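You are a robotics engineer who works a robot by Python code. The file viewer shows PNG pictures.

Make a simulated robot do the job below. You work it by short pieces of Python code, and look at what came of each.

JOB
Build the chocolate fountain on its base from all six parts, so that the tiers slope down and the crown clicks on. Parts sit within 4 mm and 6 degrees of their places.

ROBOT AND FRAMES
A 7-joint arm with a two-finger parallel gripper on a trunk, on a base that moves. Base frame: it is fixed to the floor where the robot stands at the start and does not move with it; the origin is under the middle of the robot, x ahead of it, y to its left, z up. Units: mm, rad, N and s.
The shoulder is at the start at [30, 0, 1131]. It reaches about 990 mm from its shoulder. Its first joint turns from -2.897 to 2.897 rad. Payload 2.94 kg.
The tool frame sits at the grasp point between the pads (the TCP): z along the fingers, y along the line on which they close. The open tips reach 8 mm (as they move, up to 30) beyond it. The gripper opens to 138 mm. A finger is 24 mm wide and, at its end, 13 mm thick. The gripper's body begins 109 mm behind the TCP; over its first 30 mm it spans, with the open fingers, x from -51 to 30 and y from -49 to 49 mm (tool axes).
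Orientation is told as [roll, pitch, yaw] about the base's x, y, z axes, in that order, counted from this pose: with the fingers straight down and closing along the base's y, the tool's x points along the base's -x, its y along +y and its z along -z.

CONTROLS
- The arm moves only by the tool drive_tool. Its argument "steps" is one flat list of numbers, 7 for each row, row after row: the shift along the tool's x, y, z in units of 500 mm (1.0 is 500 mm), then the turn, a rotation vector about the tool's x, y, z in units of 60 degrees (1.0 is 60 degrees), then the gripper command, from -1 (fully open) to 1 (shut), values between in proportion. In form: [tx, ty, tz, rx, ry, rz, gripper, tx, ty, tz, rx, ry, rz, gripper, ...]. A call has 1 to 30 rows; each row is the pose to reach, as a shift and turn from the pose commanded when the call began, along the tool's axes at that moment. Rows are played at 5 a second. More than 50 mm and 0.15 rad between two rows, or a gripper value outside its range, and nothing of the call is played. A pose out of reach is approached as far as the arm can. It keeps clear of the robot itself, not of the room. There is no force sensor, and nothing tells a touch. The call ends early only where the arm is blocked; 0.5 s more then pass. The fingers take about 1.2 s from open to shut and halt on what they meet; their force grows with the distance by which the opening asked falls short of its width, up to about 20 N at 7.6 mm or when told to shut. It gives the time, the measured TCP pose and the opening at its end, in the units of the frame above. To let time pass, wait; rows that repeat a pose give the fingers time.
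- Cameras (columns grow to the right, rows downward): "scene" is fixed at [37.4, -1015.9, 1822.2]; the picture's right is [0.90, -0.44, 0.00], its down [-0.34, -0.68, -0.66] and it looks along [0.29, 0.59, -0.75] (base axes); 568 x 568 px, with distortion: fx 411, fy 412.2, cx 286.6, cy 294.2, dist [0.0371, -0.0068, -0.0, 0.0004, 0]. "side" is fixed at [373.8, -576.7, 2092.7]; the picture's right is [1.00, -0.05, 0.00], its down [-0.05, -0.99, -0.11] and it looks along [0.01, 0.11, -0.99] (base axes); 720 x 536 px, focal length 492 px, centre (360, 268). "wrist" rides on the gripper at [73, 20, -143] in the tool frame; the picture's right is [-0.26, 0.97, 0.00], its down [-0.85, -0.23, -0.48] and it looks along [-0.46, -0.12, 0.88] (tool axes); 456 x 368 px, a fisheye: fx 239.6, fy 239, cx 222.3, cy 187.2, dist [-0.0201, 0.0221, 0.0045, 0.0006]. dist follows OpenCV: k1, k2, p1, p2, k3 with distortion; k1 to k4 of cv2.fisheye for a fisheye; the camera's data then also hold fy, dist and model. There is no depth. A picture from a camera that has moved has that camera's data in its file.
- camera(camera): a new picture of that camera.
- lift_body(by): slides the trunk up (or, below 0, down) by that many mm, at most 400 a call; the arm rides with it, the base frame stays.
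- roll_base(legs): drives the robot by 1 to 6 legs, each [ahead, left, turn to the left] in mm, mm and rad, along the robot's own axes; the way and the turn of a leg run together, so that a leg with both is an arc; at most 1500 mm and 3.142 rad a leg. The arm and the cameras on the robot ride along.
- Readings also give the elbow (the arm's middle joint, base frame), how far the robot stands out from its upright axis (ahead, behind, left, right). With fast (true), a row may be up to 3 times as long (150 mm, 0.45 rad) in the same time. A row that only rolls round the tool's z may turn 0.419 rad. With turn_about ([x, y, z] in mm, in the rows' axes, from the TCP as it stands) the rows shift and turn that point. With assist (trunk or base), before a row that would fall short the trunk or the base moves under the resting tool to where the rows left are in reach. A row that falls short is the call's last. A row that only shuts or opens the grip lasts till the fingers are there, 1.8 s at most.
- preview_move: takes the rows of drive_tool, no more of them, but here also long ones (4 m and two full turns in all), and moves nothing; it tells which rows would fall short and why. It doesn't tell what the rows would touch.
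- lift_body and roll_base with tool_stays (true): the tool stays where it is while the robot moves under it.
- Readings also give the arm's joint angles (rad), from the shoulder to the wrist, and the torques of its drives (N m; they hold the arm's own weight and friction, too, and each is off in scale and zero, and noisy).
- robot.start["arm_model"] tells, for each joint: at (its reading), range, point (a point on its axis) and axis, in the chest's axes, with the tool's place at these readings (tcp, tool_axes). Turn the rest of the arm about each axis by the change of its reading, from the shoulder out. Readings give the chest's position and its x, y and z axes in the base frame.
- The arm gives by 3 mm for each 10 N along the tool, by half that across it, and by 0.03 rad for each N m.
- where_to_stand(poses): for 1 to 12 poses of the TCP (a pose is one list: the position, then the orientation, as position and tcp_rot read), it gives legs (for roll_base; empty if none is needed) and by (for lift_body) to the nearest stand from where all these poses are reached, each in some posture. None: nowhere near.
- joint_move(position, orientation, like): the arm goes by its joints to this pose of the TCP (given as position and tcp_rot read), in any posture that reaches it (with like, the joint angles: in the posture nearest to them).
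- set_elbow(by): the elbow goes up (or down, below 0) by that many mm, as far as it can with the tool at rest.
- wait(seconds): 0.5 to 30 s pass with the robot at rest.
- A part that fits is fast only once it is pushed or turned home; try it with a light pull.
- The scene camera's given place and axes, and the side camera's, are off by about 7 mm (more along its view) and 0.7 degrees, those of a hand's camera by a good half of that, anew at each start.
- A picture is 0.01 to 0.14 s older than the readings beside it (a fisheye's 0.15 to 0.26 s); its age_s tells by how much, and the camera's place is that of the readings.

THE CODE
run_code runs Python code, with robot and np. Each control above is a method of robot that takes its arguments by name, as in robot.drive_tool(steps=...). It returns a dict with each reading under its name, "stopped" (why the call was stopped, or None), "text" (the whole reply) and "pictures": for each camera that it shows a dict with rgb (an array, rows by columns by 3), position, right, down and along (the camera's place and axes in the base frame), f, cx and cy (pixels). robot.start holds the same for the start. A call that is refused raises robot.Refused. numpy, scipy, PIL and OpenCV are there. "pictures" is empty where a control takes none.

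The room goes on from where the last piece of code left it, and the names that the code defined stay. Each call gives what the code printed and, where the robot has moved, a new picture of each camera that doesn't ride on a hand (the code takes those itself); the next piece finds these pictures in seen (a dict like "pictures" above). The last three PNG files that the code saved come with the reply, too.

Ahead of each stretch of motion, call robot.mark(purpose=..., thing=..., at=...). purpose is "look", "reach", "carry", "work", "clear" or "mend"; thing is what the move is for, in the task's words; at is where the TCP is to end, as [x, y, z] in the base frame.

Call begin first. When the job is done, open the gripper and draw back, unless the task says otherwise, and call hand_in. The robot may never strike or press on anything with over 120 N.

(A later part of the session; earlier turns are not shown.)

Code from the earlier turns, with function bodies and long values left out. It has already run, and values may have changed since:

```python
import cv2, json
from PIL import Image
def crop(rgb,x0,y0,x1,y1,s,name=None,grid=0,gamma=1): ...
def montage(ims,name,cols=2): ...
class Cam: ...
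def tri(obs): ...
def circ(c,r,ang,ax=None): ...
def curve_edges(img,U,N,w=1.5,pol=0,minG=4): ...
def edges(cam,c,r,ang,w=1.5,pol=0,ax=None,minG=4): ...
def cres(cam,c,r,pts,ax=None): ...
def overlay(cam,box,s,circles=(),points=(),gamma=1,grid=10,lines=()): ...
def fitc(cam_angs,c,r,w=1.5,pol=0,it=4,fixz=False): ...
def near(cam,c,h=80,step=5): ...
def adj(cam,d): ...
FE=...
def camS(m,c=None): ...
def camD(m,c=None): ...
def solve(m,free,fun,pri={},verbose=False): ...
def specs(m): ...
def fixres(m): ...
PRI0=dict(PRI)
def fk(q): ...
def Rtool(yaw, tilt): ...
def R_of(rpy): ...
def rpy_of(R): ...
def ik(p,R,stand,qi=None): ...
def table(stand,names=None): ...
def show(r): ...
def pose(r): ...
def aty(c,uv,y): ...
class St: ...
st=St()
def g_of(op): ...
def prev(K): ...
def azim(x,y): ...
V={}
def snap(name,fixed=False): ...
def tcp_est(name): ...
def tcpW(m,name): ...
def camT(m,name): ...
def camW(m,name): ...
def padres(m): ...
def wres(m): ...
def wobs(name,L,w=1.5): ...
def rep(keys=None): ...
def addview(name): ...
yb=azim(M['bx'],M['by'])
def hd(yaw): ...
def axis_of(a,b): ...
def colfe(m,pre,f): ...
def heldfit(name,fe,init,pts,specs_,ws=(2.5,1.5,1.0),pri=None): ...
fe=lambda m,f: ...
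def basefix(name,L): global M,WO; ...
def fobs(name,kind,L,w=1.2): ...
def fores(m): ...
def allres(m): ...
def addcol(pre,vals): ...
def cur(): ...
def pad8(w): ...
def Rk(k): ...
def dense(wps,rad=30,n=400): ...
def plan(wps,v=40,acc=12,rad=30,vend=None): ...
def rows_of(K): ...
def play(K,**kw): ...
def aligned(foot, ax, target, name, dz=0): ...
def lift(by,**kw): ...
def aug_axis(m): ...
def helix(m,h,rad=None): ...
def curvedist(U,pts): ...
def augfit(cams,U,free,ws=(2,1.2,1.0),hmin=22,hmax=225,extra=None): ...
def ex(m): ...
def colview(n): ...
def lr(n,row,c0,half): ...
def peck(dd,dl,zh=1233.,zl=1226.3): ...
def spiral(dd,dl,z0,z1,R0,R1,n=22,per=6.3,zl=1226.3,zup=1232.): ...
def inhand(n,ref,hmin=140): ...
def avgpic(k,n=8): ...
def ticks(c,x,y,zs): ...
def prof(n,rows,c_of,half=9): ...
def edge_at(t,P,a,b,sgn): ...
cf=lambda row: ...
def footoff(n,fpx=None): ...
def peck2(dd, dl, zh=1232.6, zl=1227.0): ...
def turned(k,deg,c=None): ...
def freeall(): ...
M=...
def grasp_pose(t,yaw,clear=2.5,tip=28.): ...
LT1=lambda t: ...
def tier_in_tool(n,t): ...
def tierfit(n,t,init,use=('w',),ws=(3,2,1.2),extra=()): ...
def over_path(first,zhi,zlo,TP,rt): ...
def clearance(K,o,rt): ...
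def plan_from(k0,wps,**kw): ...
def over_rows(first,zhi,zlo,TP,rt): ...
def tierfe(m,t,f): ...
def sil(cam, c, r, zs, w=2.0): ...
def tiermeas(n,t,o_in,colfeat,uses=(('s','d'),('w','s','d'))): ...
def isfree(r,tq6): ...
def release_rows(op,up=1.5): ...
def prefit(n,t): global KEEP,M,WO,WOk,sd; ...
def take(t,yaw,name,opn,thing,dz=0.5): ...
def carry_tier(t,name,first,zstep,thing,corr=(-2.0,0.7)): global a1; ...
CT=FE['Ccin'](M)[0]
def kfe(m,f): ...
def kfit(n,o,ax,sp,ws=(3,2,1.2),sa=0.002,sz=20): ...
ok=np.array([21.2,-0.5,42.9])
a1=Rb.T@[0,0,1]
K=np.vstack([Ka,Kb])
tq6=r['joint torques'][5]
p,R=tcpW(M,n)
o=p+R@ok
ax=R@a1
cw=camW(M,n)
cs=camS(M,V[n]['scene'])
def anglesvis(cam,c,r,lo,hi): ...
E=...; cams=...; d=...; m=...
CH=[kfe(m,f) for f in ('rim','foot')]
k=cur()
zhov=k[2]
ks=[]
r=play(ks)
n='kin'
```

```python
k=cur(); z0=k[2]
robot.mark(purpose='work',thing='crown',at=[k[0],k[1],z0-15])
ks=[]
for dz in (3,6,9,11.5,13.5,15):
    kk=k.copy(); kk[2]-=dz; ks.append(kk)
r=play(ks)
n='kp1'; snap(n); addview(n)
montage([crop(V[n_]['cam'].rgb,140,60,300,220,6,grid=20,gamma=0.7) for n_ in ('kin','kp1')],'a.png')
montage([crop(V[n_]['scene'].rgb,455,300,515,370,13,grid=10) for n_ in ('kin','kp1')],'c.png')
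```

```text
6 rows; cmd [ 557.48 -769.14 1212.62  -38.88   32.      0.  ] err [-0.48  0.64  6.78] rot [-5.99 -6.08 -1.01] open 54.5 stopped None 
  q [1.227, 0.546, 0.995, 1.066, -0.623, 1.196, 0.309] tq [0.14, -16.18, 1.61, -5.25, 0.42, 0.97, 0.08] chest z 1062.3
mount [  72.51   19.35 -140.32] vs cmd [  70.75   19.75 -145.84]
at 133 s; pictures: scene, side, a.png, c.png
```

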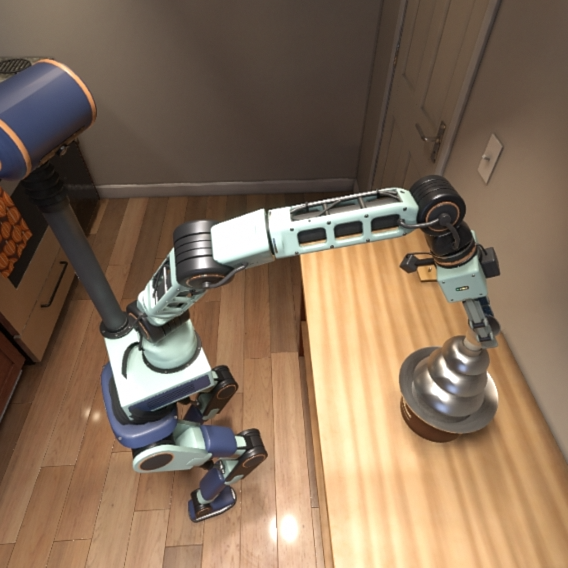

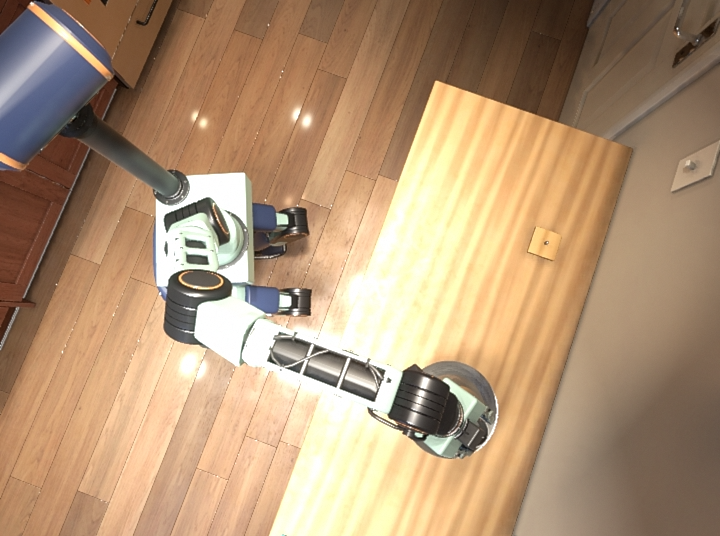

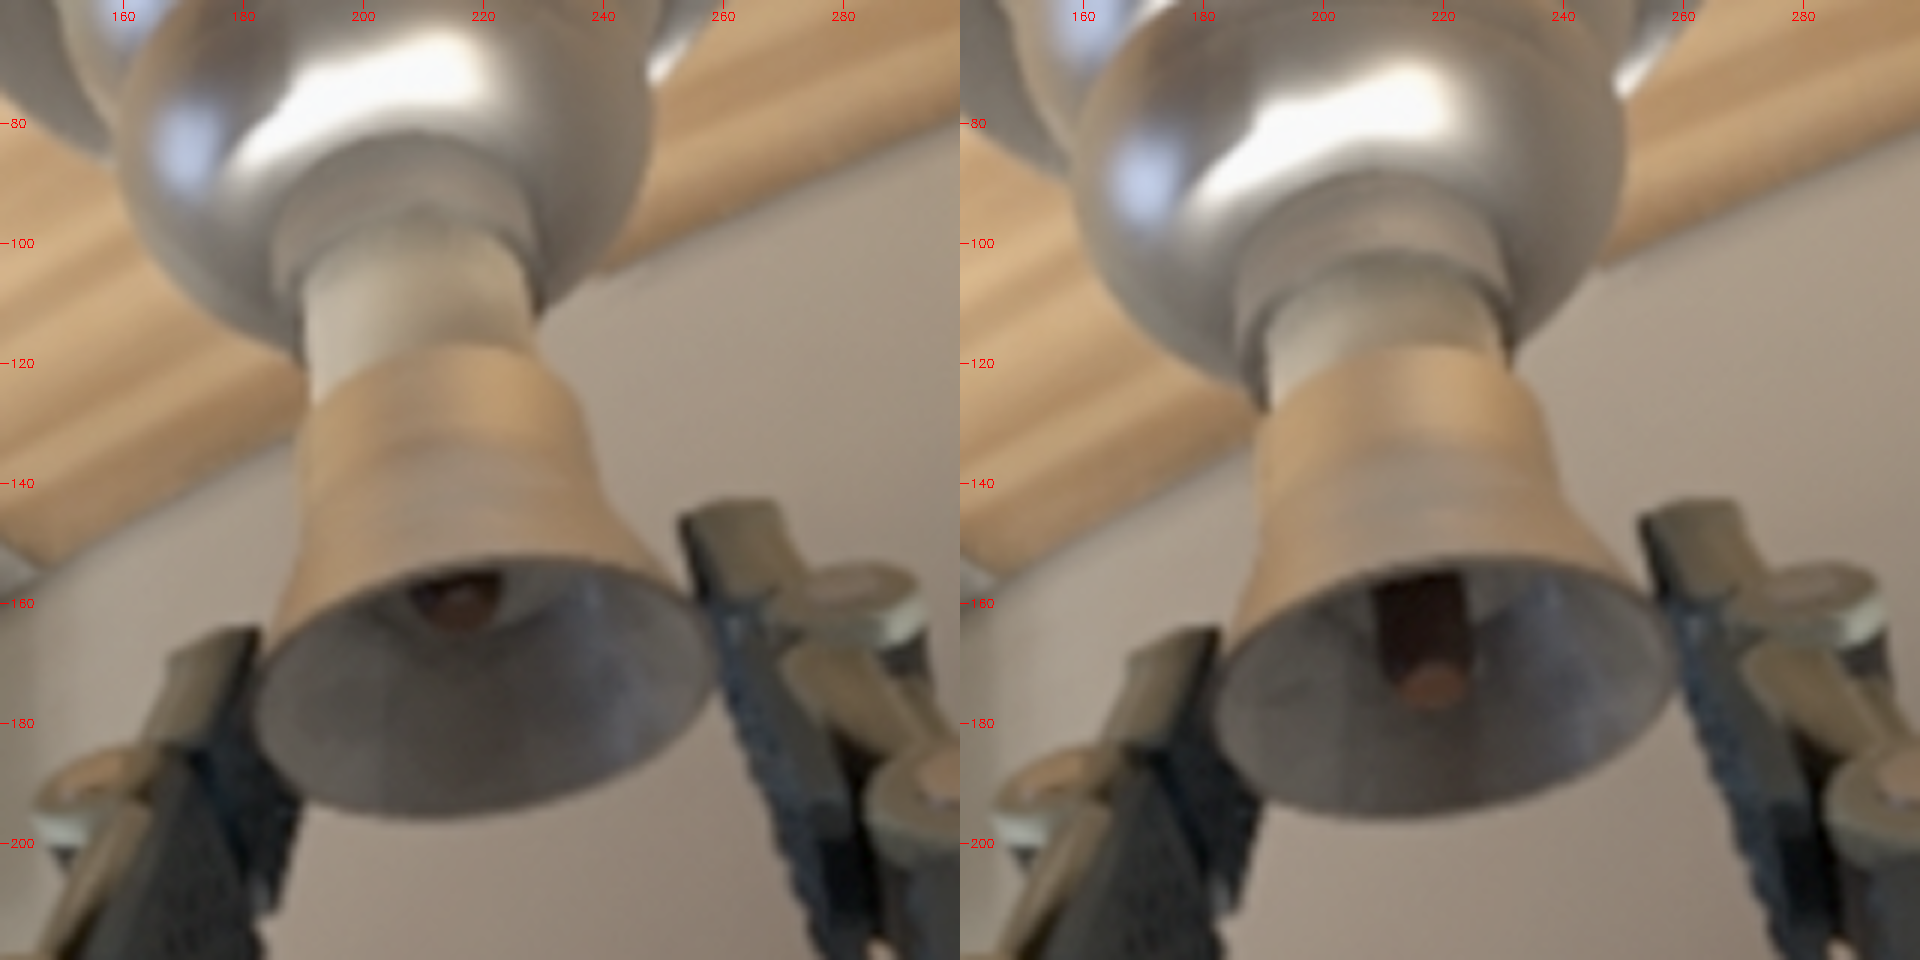

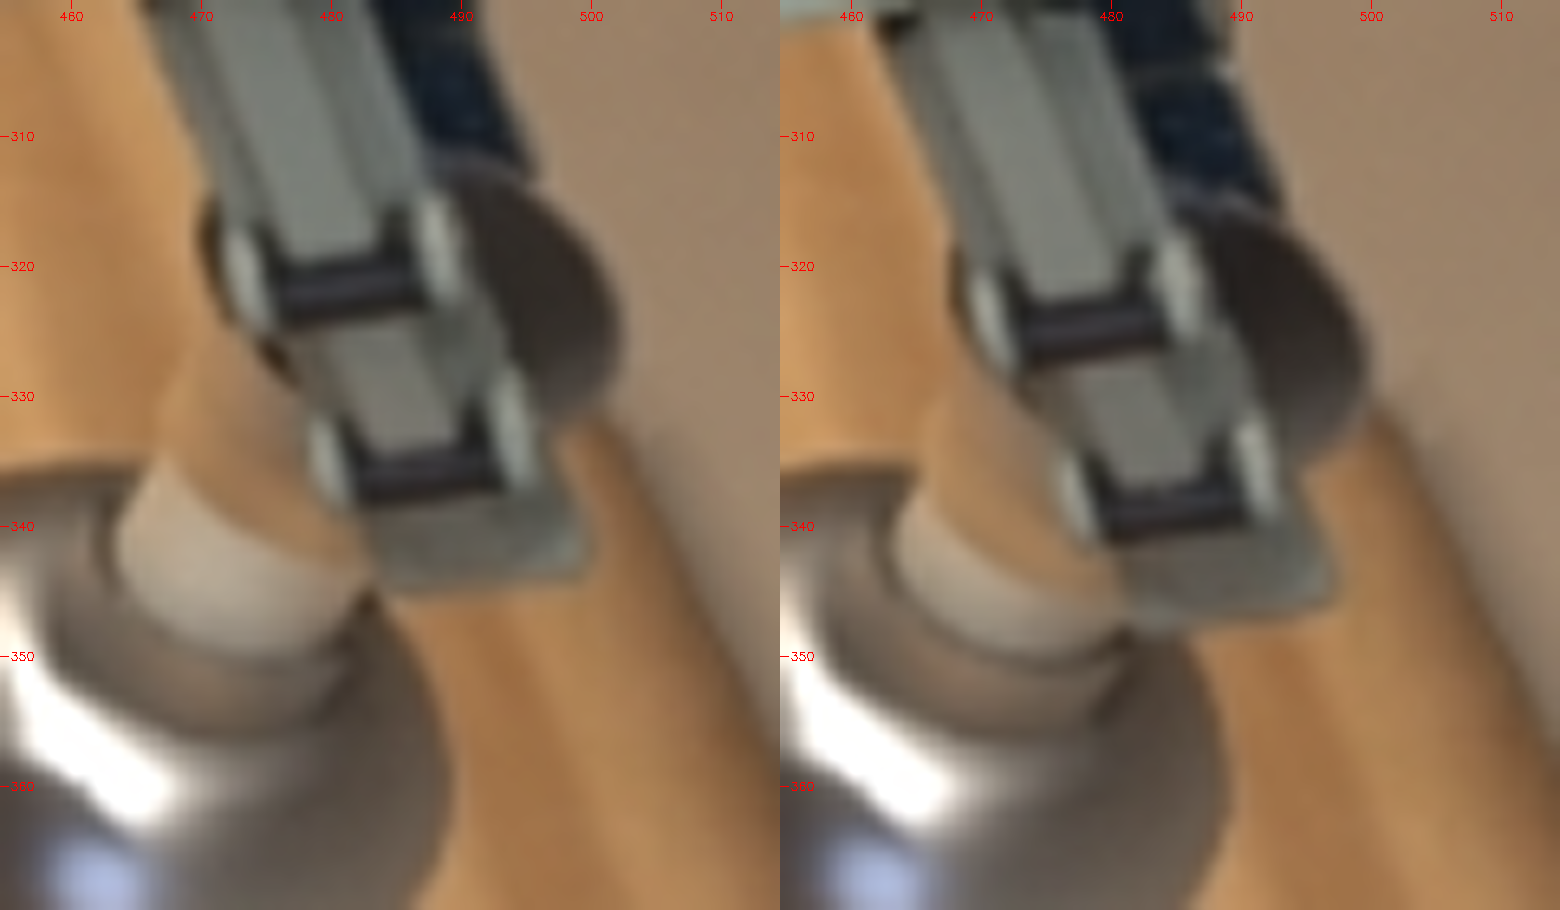

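```python
def kmeas(n,zguess):
    for i in range(6): PRI0[f'{n}_{i}']=(0,1.2 if i<3 else 0.003)
    basefix(n,[('brim',25,95,0),('brim',25,-95,0)])
    p,R=tcpW(M,n); o=p+R@ok; print(n,'from hand',o-CT,'reading z',V[n]['p'][2],'cmd',V[n]['pc'][2])
    o=np.r_[CT[:2]+0.8*hd(114.8)[:2],zguess]
    m,cams,E=heldfit(n,kfe,dict(hx=o[0],hy=o[1],hz=o[2],ha=0.,hb=0.),[],[('s','rim',45,100,0),('s','foot',40,-10,0)],ws=(2,1.5,1.2),pri={'hx':(o[0],0.15),'hy':(o[1],0.15),'ha':(0,0.004),'hb':(0,0.004)})
    print('   scene foot z - column top',m['hz']-CT[2])
    return m,cams,E
ims=[]
for n_,zg in (('kin',1180.3),('kp1',1171.5)):
    m,cams,E=kmeas(n_,zg); ims.append(overlay(cams['s'],(455,300,515,370),13,[kfe(m,'rim'),kfe(m,'foot')],[e for k,f,e in E]))
montage(ims,'c.png')
# knob top against the crown in the wrist picture
ims=[]
for n_ in ('kin','kp1'):
    cw=camW(M,n_); p,R=tcpW(M,n_); o=p+R@ok; ax=R@a1
    ims.append(overlay(cw,(190,140,250,200),14,[(o+ax*h,6.0,ax) for h in ((29,) if n_=='kin' else (39,))],gamma=0.6))
montage(ims,'a.png')
```

```text
kin [1.1916, 0.9294, 1.8896, 0.001, -0.0014, 0.0] 0.47 [11, 11]
kin from hand [ 0.13  1.26 -2.67] reading z 1228.0 cmd 1227.6155517268546
{'hx': (560.79, 0.15), 'hy': (-773.27, 0.17), 'hz': (1180.79, 0.48), 'ha': (0.0007, 0.0041), 'hb': (-0.0022, 0.0045)} rms 0.47 [19, 15]
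   scene foot z - column top -3.7657475139176313
kp1 [0.2996, 0.0643, 0.1907, -0.0004, 0.0001, 0.0001] 0.33 [11, 11]
kp1 from hand [ -0.07   1.77 -13.08] reading z 1219.4 cmd 1212.6155517268546
{'hx': (560.73, 0.15), 'hy': (-773.12, 0.16), 'hz': (1171.17, 0.49), 'ha': (-0.0007, 0.0041), 'hb': (0.0013, 0.004)} rms 0.47 [19, 16]
   scene foot z - column top -13.38330285019515
at 133 s; pictures: c.png, a.png
```

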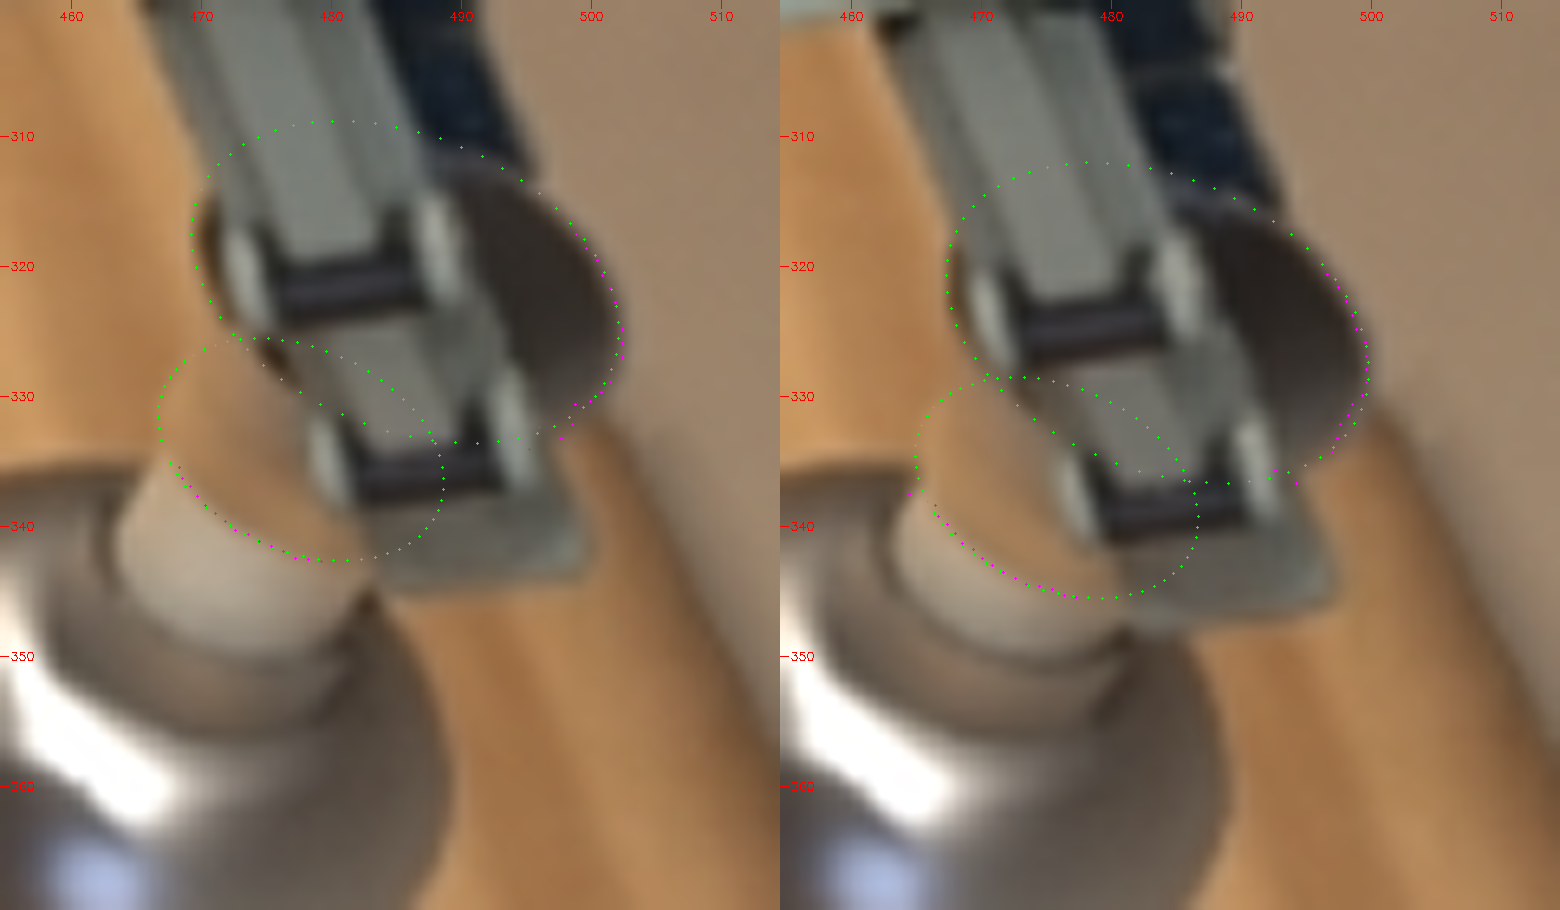

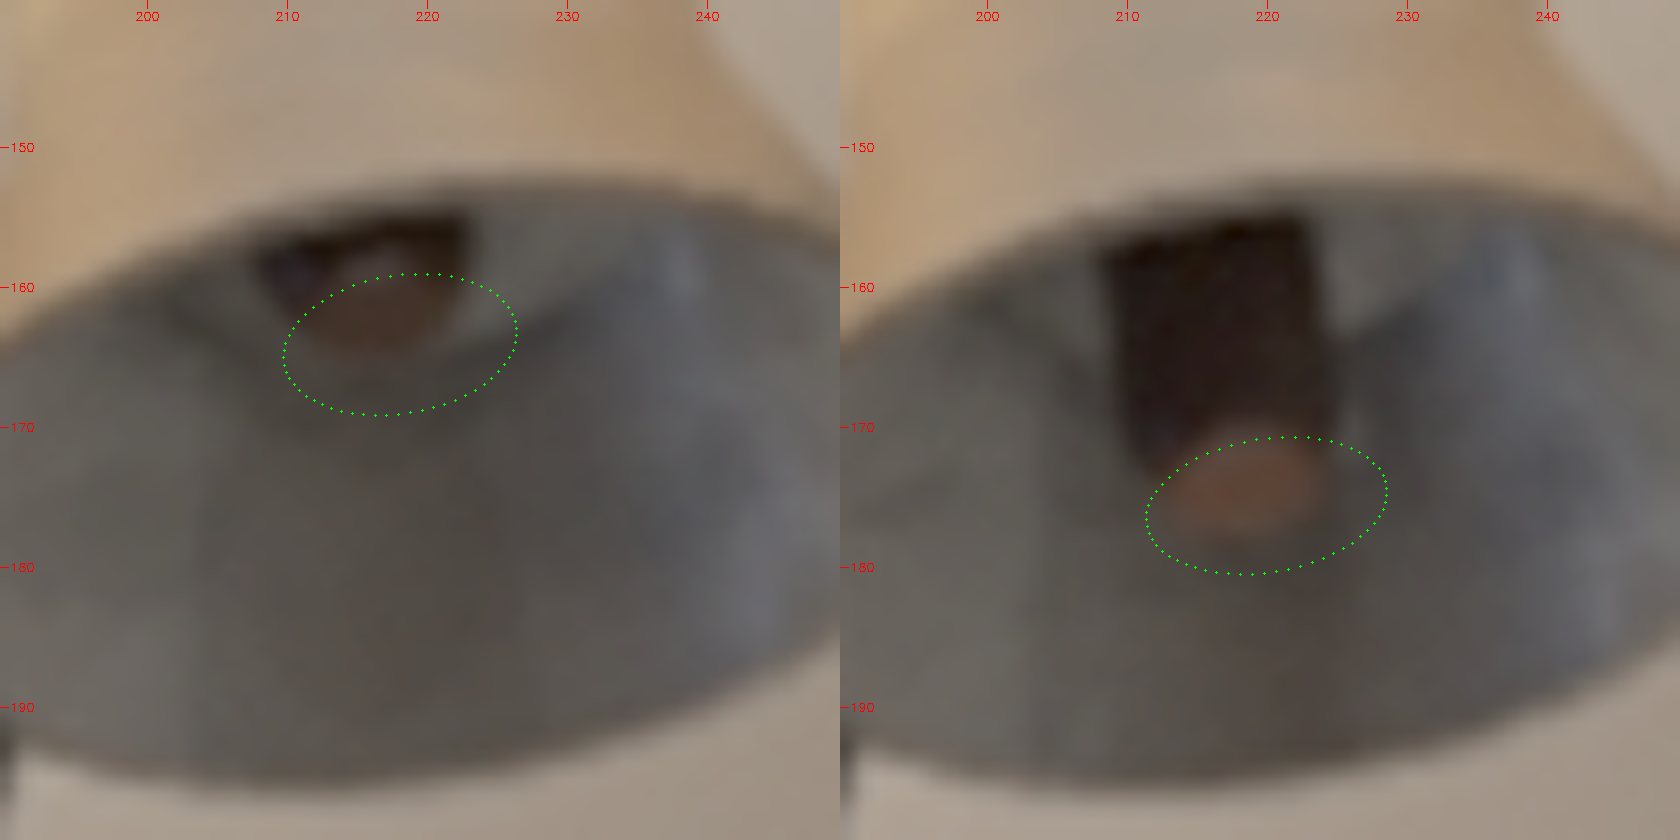

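```python
k=cur(); zp=k[2]
robot.mark(purpose='work',thing='crown',at=[k[0],k[1],1220.8])
ks=[]
for z in (1215.5,1218.5,1220.2,1220.8):
    kk=k.copy(); kk[2]=z; ks.append(kk)
r=play(ks)
n='kpull'; snap(n); addview(n)
montage([crop(V[n_]['cam'].rgb,170,75,260,200,8,grid=10,gamma=0.7) for n_ in ('kp1','kpull')],'a.png')
def shift(a,b,box):
    x0,y0,x1,y1=box; A=cv2.cvtColor(a[y0:y1,x0:x1],cv2.COLOR_RGB2GRAY).astype(np.float32); B=cv2.cvtColor(b[y0:y1,x0:x1],cv2.COLOR_RGB2GRAY).astype(np.float32)
    W=np.eye(2,3,dtype=np.float32); cc,W=cv2.findTransformECC(A,B,W,cv2.MOTION_TRANSLATION,(3,100,1e-6),None,1); return W[:,2].round(2),round(cc,3)
for a_,b_ in (('kin','kp1'),('kp1','kpull')):
    a,b=V[a_]['cam'].rgb,V[b_]['cam'].rgb
    for nm,box in (('knob',(205,163,231,184)),('crown rim',(190,186,240,203)),('tier',(160,60,245,100)),('basin',(105,10,135,80))):
        try: print(a_,b_,nm,shift(a,b,box))
        except Exception as e: print(nm,'fail')
a,b=V['kp1']['scene'].rgb,V['kpull']['scene'].rgb
print('scene tiers',shift(a,b,(420,350,485,410)),'crown',shift(a,b,(488,312,505,338)))
```

```text
4 rows; cmd [ 557.48 -769.14 1220.8   -38.88   32.      0.  ] err [-0.48  0.24 -0.2 ] rot [ 0.28  1.7  -1.01] open 54.5 stopped None 
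  q [1.213, 0.553, 0.99, 1.04, -0.623, 1.218, 0.302] tq [-0.69, -23.01, 2.68, -11.22, -0.32, -1.22, 0.02] chest z 1062.1
mount [  72.52   19.58 -140.96] vs cmd [  72.85   19.67 -141.15]
kin kp1 knob (array([-1.06,  1.21], dtype=float32), 0.792)
kin kp1 crown rim (array([0.17, 0.03], dtype=float32), 0.996)
kin kp1 tier (array([0.71, 5.61], dtype=float32), 0.993)
kin kp1 basin (array([-1.85,  1.74], dtype=float32), 0.999)
kp1 kpull knob (array([-0.11, -1.45], dtype=float32), 0.96)
kp1 kpull crown rim (array([-0.02,  0.27], dtype=float32), 0.975)
kp1 kpull tier (array([ 0.1 , -0.14], dtype=float32), 0.998)
kp1 kpull basin (array([0.62, 0.73], dtype=float32), 0.999)
scene tiers (array([0.09, 0.  ], dtype=float32), 0.999) crown (array([ 0.78, -0.39], dtype=float32), 0.962)
at 134 s; pictures: scene, side, a.png
```

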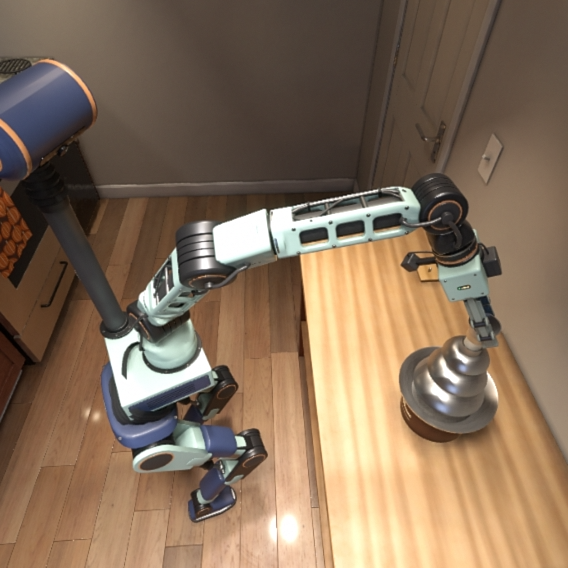

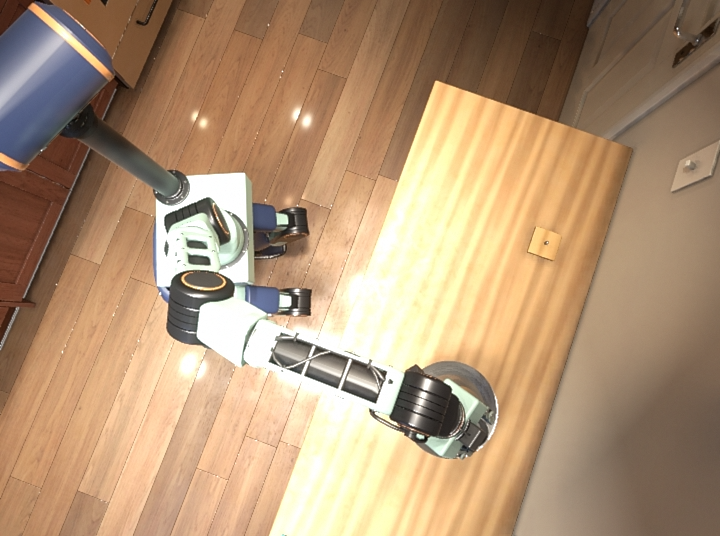

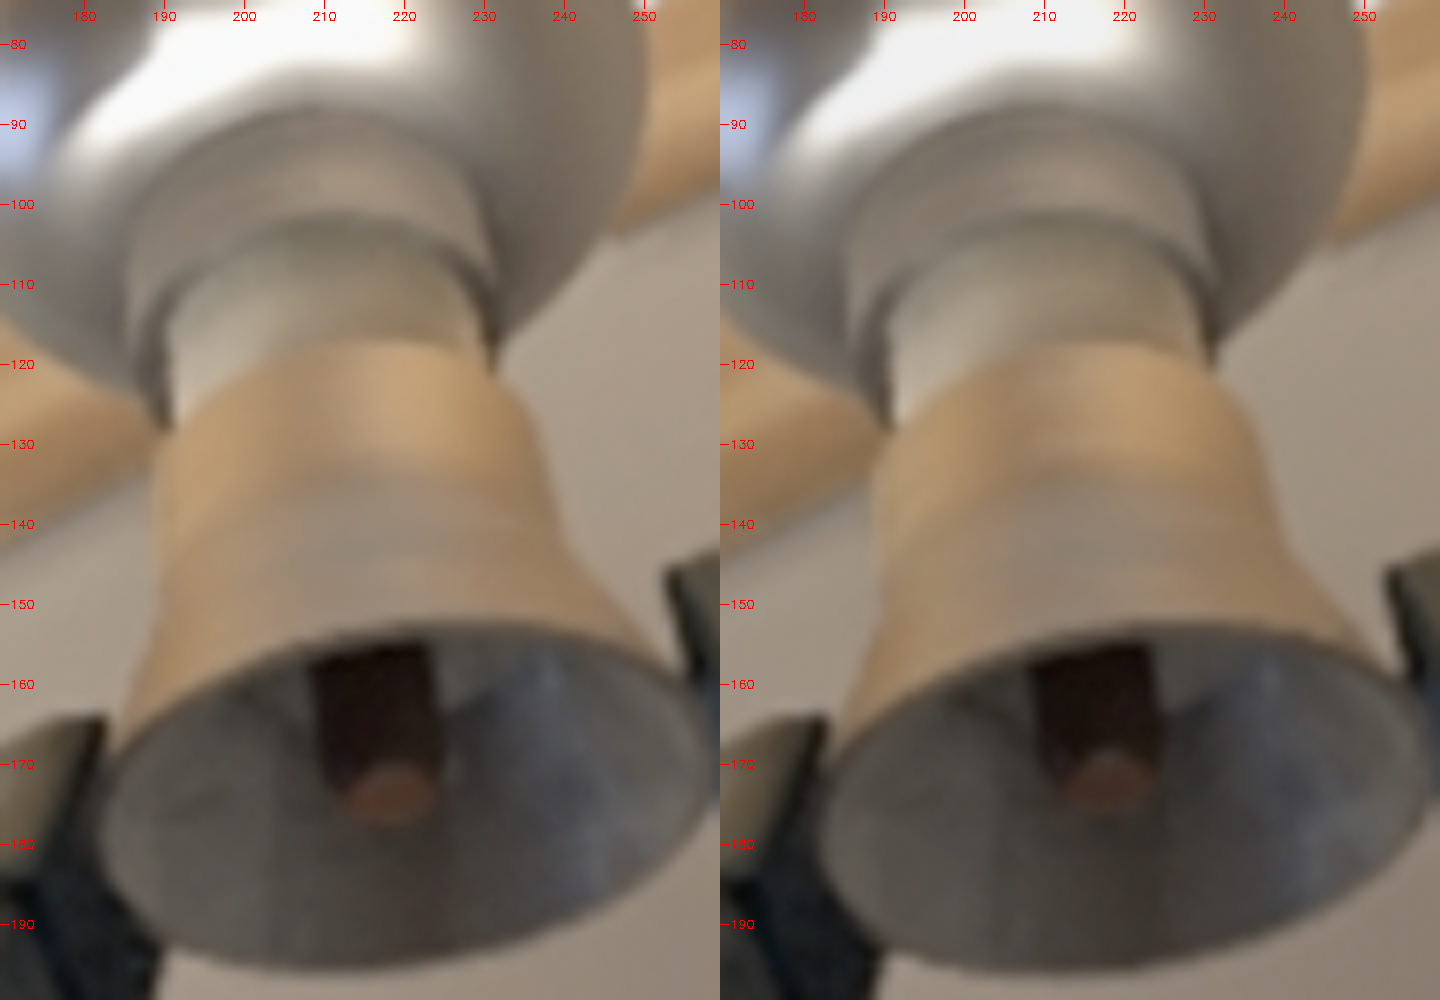

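```python
k=cur()
robot.mark(purpose='work',thing='crown',at=[k[0],k[1],1207.5])
ks=[]
for z in (1218,1214.5,1211.5,1209,1207.5):
    kk=k.copy(); kk[2]=z; ks.append(kk)
r=play(ks)
n='kp2'; snap(n); addview(n)
montage([crop(V[n_]['cam'].rgb,170,75,260,200,7,grid=10,gamma=0.7) for n_ in ('kp1','kpull','kp2')],'a.png',3)
def rel(a_,b_):
    a,b=V[a_]['cam'].rgb,V[b_]['cam'].rgb
    for nm,box in (('knob',(205,163,231,184)),('crown rim',(190,186,240,203)),('crown near rim',(228,147,250,160)),('tier',(160,60,245,100)),('basin',(105,10,135,80))):
        try: print(a_,b_,nm,shift(a,b,box))
        except Exception as e: print(nm,'fail')
    a,b=V[a_]['scene'].rgb,V[b_]['scene'].rgb
    print('scene tiers',shift(a,b,(420,350,485,410)),'crown',shift(a,b,(492,314,505,336)),'foot',shift(a,b,(462,335,478,348)))
rel('kp1','kp2')
```

```text
5 rows; cmd [ 557.48 -769.14 1207.5   -38.88   32.      0.  ] err [-0.48  1.04  4.6 ] rot [-2.79 -4.81  2.05] open 53.2 stopped None 
  q [1.232, 0.543, 0.99, 1.087, -0.616, 1.178, 0.311] tq [-0.91, -16.02, 1.73, -6.8, 0.17, 0.33, 0.12] chest z 1062.0
mount [  72.96   18.87 -140.55] vs cmd [  72.18   19.03 -144.63]
kp1 kp2 knob (array([1.51, 8.02], dtype=float32), 0.972)
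kp1 kp2 crown rim (array([2.03, 7.09], dtype=float32), 0.95)
crown near rim fail
kp1 kp2 tier (array([0.5 , 4.63], dtype=float32), 0.996)
kp1 kp2 basin (array([-0.89,  2.13], dtype=float32), 0.997)
scene tiers (array([0.09, 0.06], dtype=float32), 0.999) crown (array([-0.18,  0.1 ], dtype=float32), 0.97) foot (array([-0.13,  0.06], dtype=float32), 0.852)
at 136 s; pictures: scene, side, a.png
```

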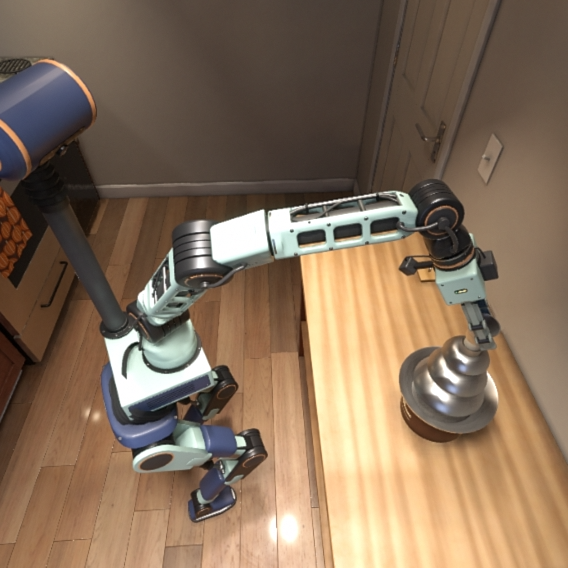

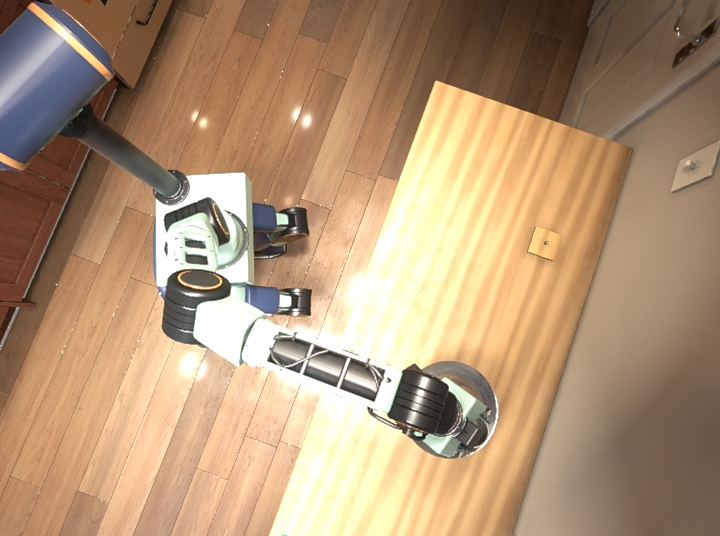

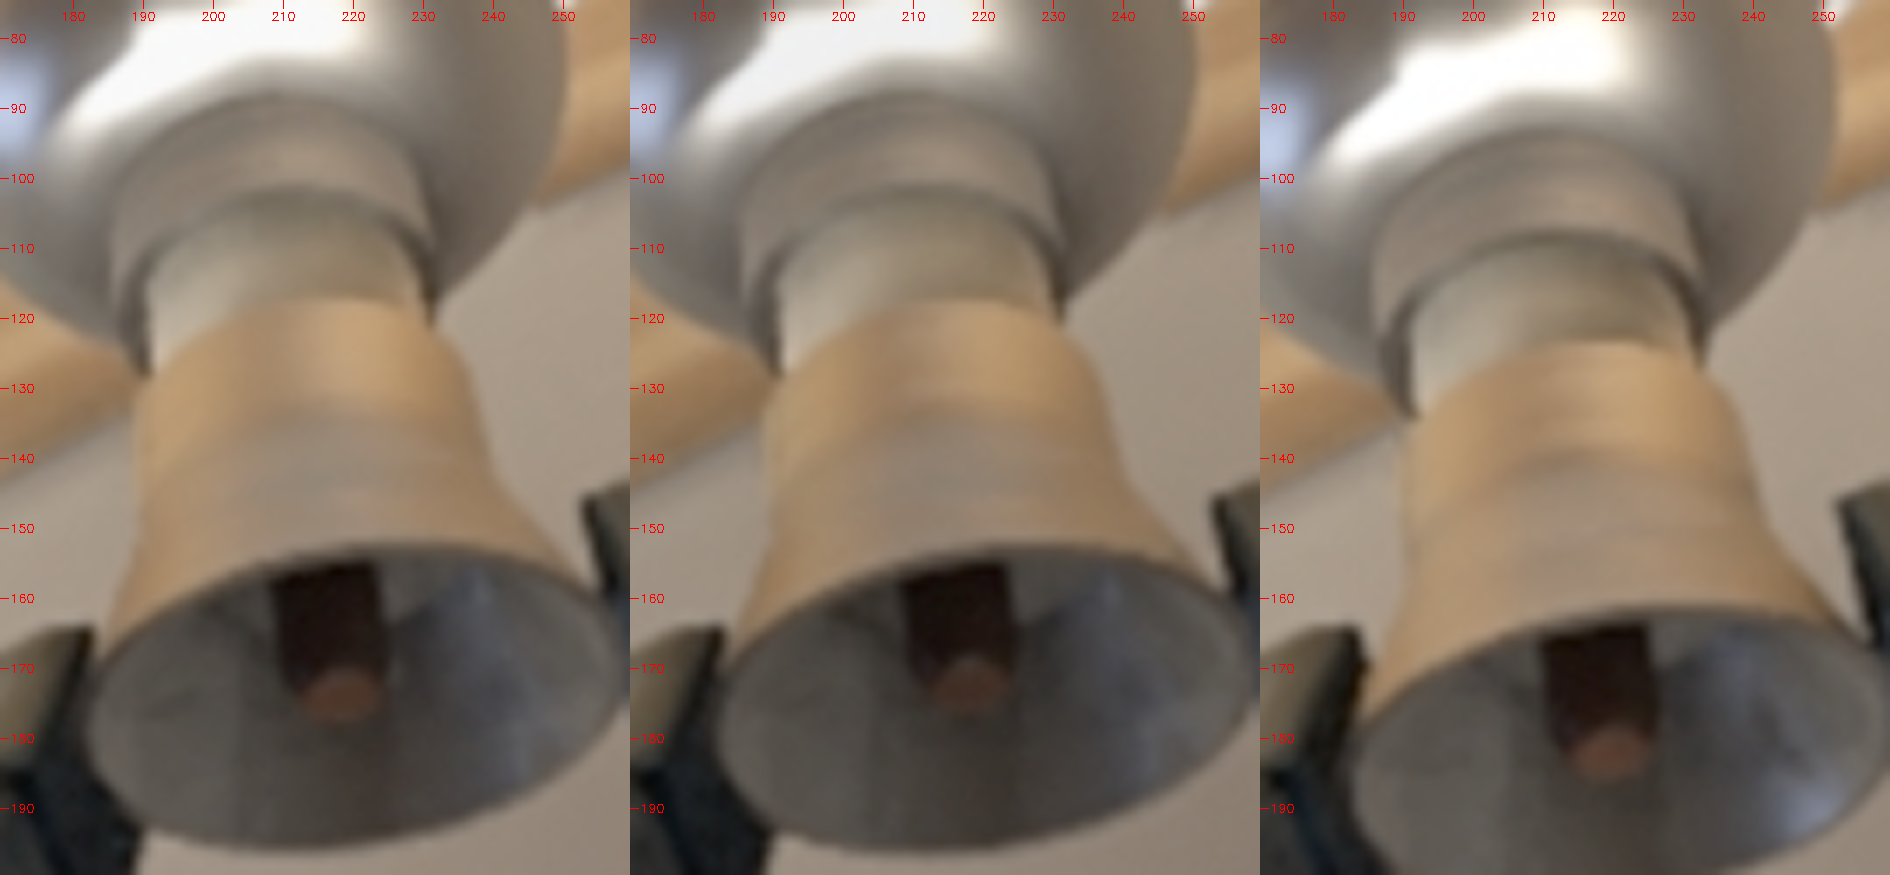

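```python
k=cur()
robot.mark(purpose='work',thing='crown',at=[k[0],k[1],1217.0])
ks=[]
for z in (1210.5,1213.5,1215.7,1217.0):
    kk=k.copy(); kk[2]=z; ks.append(kk)
r=play(ks)
n='kpull2'; snap(n); addview(n)
montage([crop(V[n_]['cam'].rgb,170,80,265,210,7,grid=10,gamma=0.7) for n_ in ('kp2','kpull2')],'a.png',2)
def rel(a_,b_):
    a,b=V[a_]['cam'].rgb,V[b_]['cam'].rgb
    for nm,box in (('knob',(205,168,233,192)),('crown rim',(190,194,240,212)),('tier',(160,65,245,105)),('basin',(105,10,135,80))):
        try: print(a_,b_,nm,shift(a,b,box))
        except Exception as e: print(nm,'fail')
    a,b=V[a_]['scene'].rgb,V[b_]['scene'].rgb
    print('scene tiers',shift(a,b,(420,350,485,410)),'crown',shift(a,b,(492,314,505,336)),'foot',shift(a,b,(462,335,478,348)))
rel('kp2','kpull2')
montage([crop(V[n_]['scene'].rgb,455,300,515,370,13,grid=10) for n_ in ('kp2','kpull2')],'c.png')
```

```text
4 rows; cmd [ 557.48 -769.14 1217.    -38.88   32.      0.  ] err [ 0.22  0.44 -0.8 ] rot [2.86 2.2  0.05] open 53.2 stopped None 
  q [1.216, 0.55, 0.983, 1.056, -0.618, 1.206, 0.304] tq [-0.53, -23.65, 2.81, -11.54, -0.18, -1.42, 0.01] chest z 1062.0
mount [  72.54   19.05 -141.91] vs cmd [  72.54   19.45 -141.55]
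kp2 kpull2 knob (array([-0.88, -3.6 ], dtype=float32), 0.954)
kp2 kpull2 crown rim (array([0.13, 0.13], dtype=float32), 0.993)
kp2 kpull2 tier (array([-0.09, -1.97], dtype=float32), 0.998)
kp2 kpull2 basin (array([ 1.07, -0.12], dtype=float32), 0.998)
scene tiers (array([ 0.01, -0.03], dtype=float32), 1.0) crown (array([ 1.26, -0.82], dtype=float32), 0.948) foot (array([-0.15, -0.33], dtype=float32), 0.732)
at 137 s; pictures: scene, side, a.png, c.png
```

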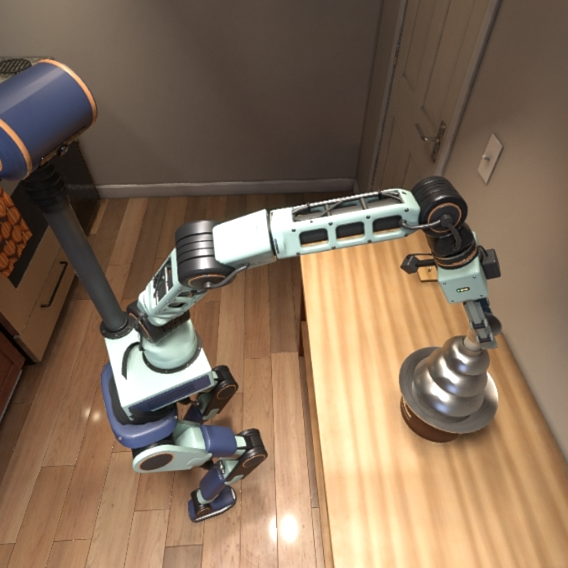

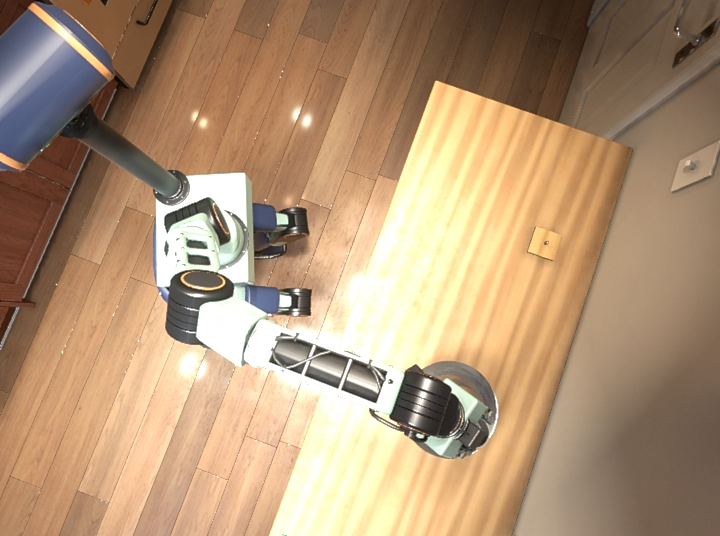

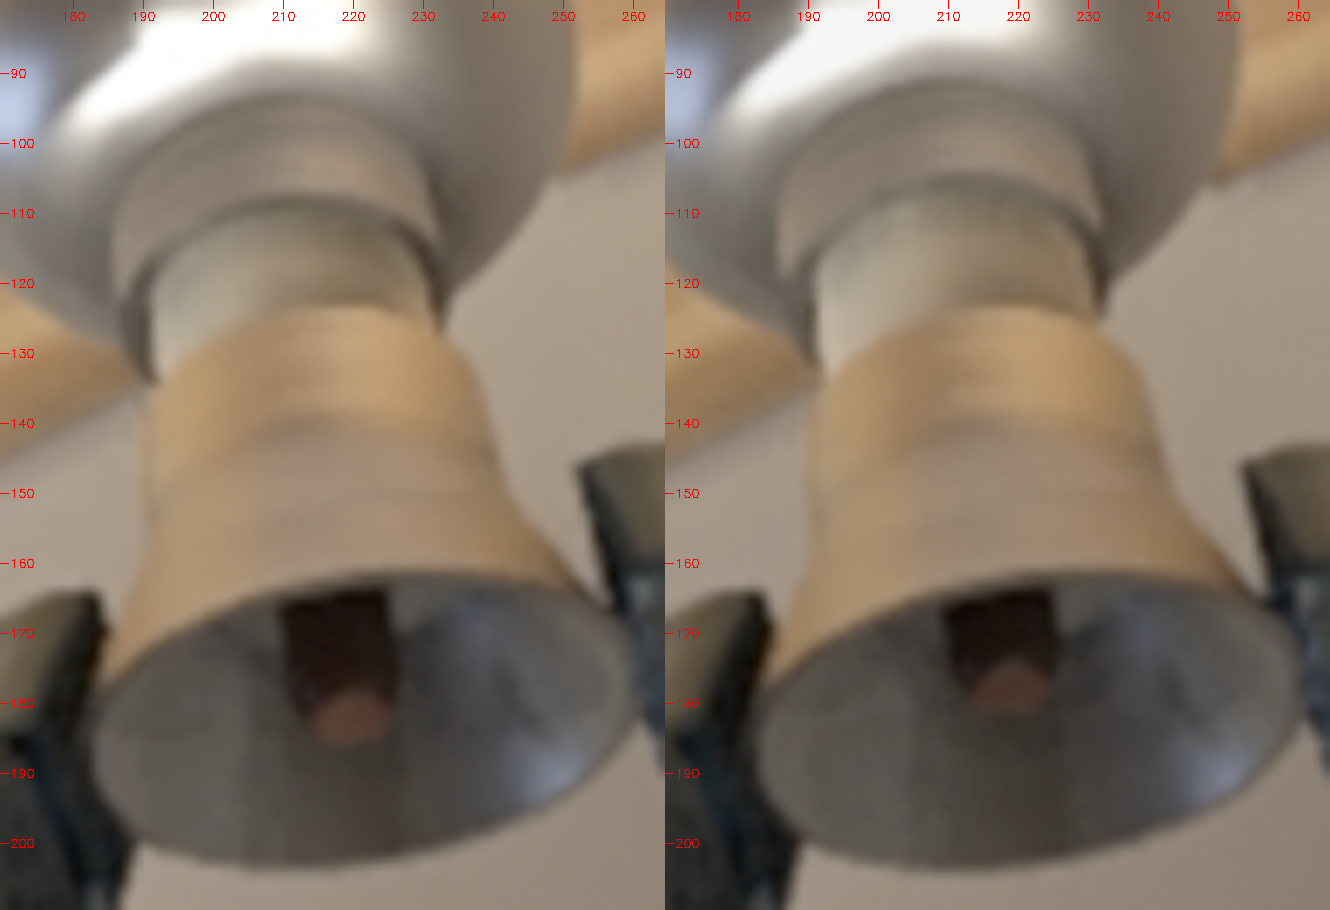

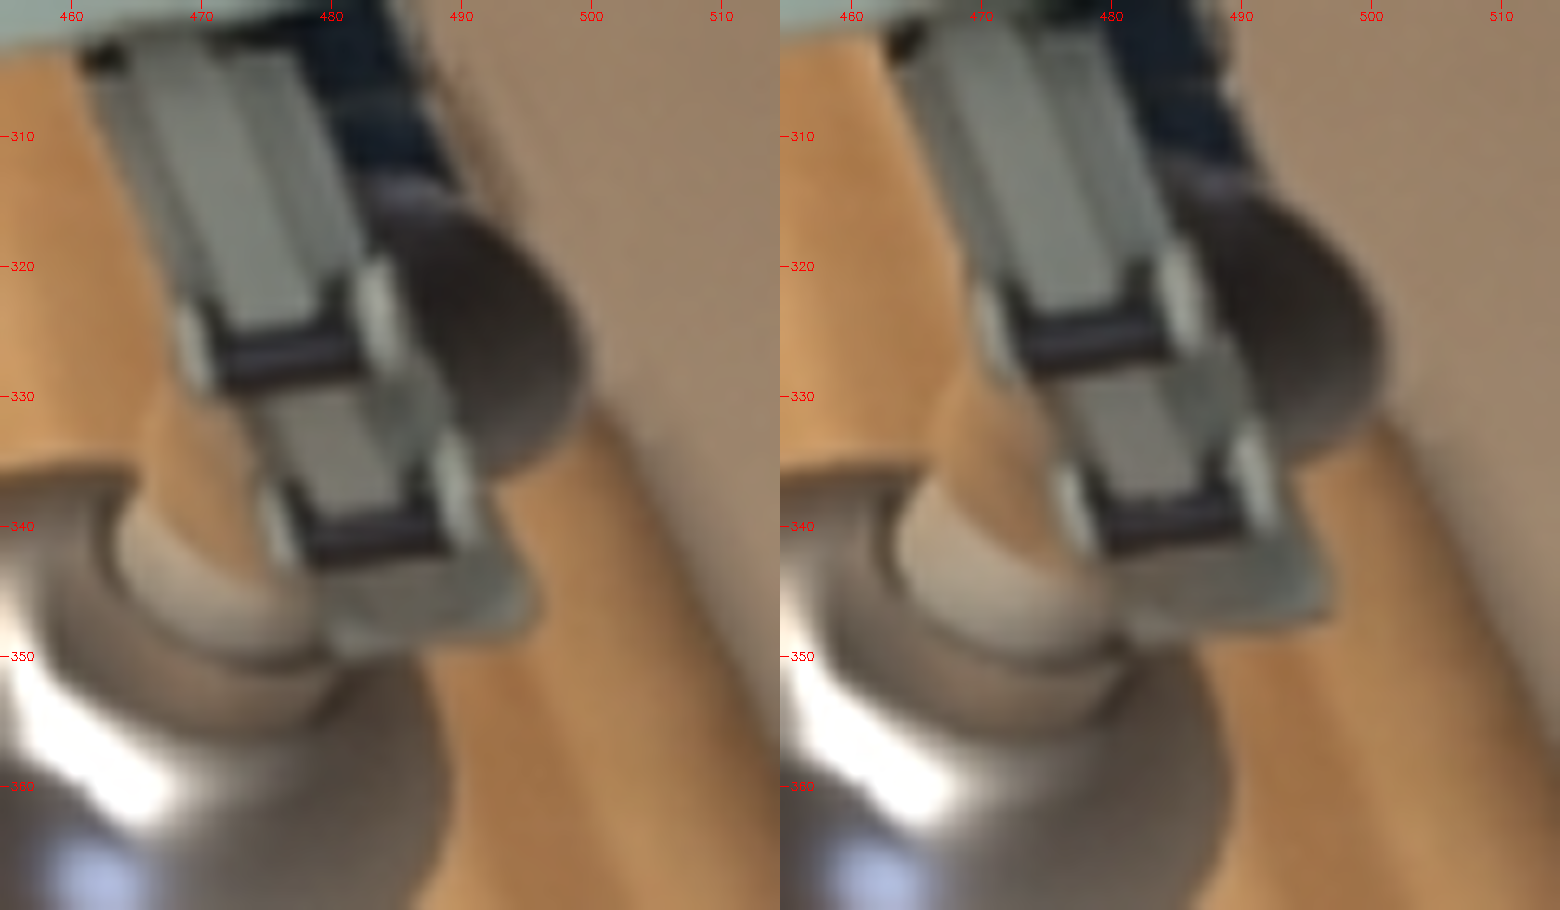

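```python
print(st.r['text'][:1500])
for tl in (0,6,10,15,20):
    Rt=Rtool(yb,tl); P=np.r_[CT[:2],1211.5+6]-Rt@[0 if tl==0 else 11.5,0,25]
    try:
        K=plan([np.r_[P,yb,tl,44]],v=20,acc=8); print(tl,P,end=' '); prev(K)
    except Exception as e: print(e)
```

```text
clock: 136.8
position: [557.7, -768.7, 1216.2]
tcp_rot: [0.001, -0.555, -0.679]
opening: 53.2
joint angles: [1.216, 0.55, 0.983, 1.056, -0.618, 1.206, 0.304]
joint torques: [-0.53, -23.65, 2.81, -11.54, -0.18, -1.42, 0.01]
elbow: [137.6, -533.4, 1359.1]
joints allow a turn about the tool's z of: [2.793, -3.491]
trunk travel left (down, up): [-281.0, 172.0]
robot x, y, heading: [10.9, -353.9, 0.003]
stands out: [592.0, 283.0, 283.0, 462.0]
chest position: [9.2, -353.3, 1062.0]
chest axes: [[1.0, 0.0, 0.0], [0.0, 1.0, 0.0], [0.0, 0.0, 1.0]]
0 [ 561.09 -773.91 1242.5 ] 11 would fall short: row 6, 7, 8, 9, 10, 11 (row 6: the arm is stretched; short by 5.0 mm and 0.087 rad; no clear posture reaches the last pose from here; it does with the base 71.0 mm ahead and -71.0 to the left and the trunk moved by 150.0; with assist the robot looks for a place from which the rows are in reach)
6 [ 567.96 -779.45 1243.57] 9 would fall short: row 5, 6, 7, 8, 9 (row 5: the arm is stretched; short by 4.0 mm and 0.07 rad; no clear posture reaches the last pose from here; it does with the base 100.0 mm ahead and 0.0 to the left and the trunk moved by 150.0; it does with the tool turned by [-0.332, -0.401, 0.0] rad about the base axes; with assist the robot looks for a place from which the rows are in reach)
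10 [ 566.53 -778.29 1244.12] 8 would fall short: row 5, 6, 7, 8 (row 5: the arm is stretched; short by 5.0 mm and 0.07 rad; the last pose is in reach with the trunk moved by 150.0 mm; with assist the robot looks for a place from which the rows are in reach)
15 [ 564.7  -776.82 1244.62] 7 would fall short: row 5, 6, 7 (row 5: the arm is stretched; short by 5.0 mm and 0.052 rad; the last pose is in reach with the trunk moved by 100.0 mm; with assist the robot looks for a place from which the rows are in reach)
20 [ 562.85 -775.33 1244.93] 6 would fall short: row 5, 6 (row 5: the arm is stretched; short by 3.0 mm and 0.017 rad; the last pose is in reach with the trunk moved by 150.0 mm; with assist the robot looks for a place from which the rows are in reach)
at 137 s; pictures: scene, side
```

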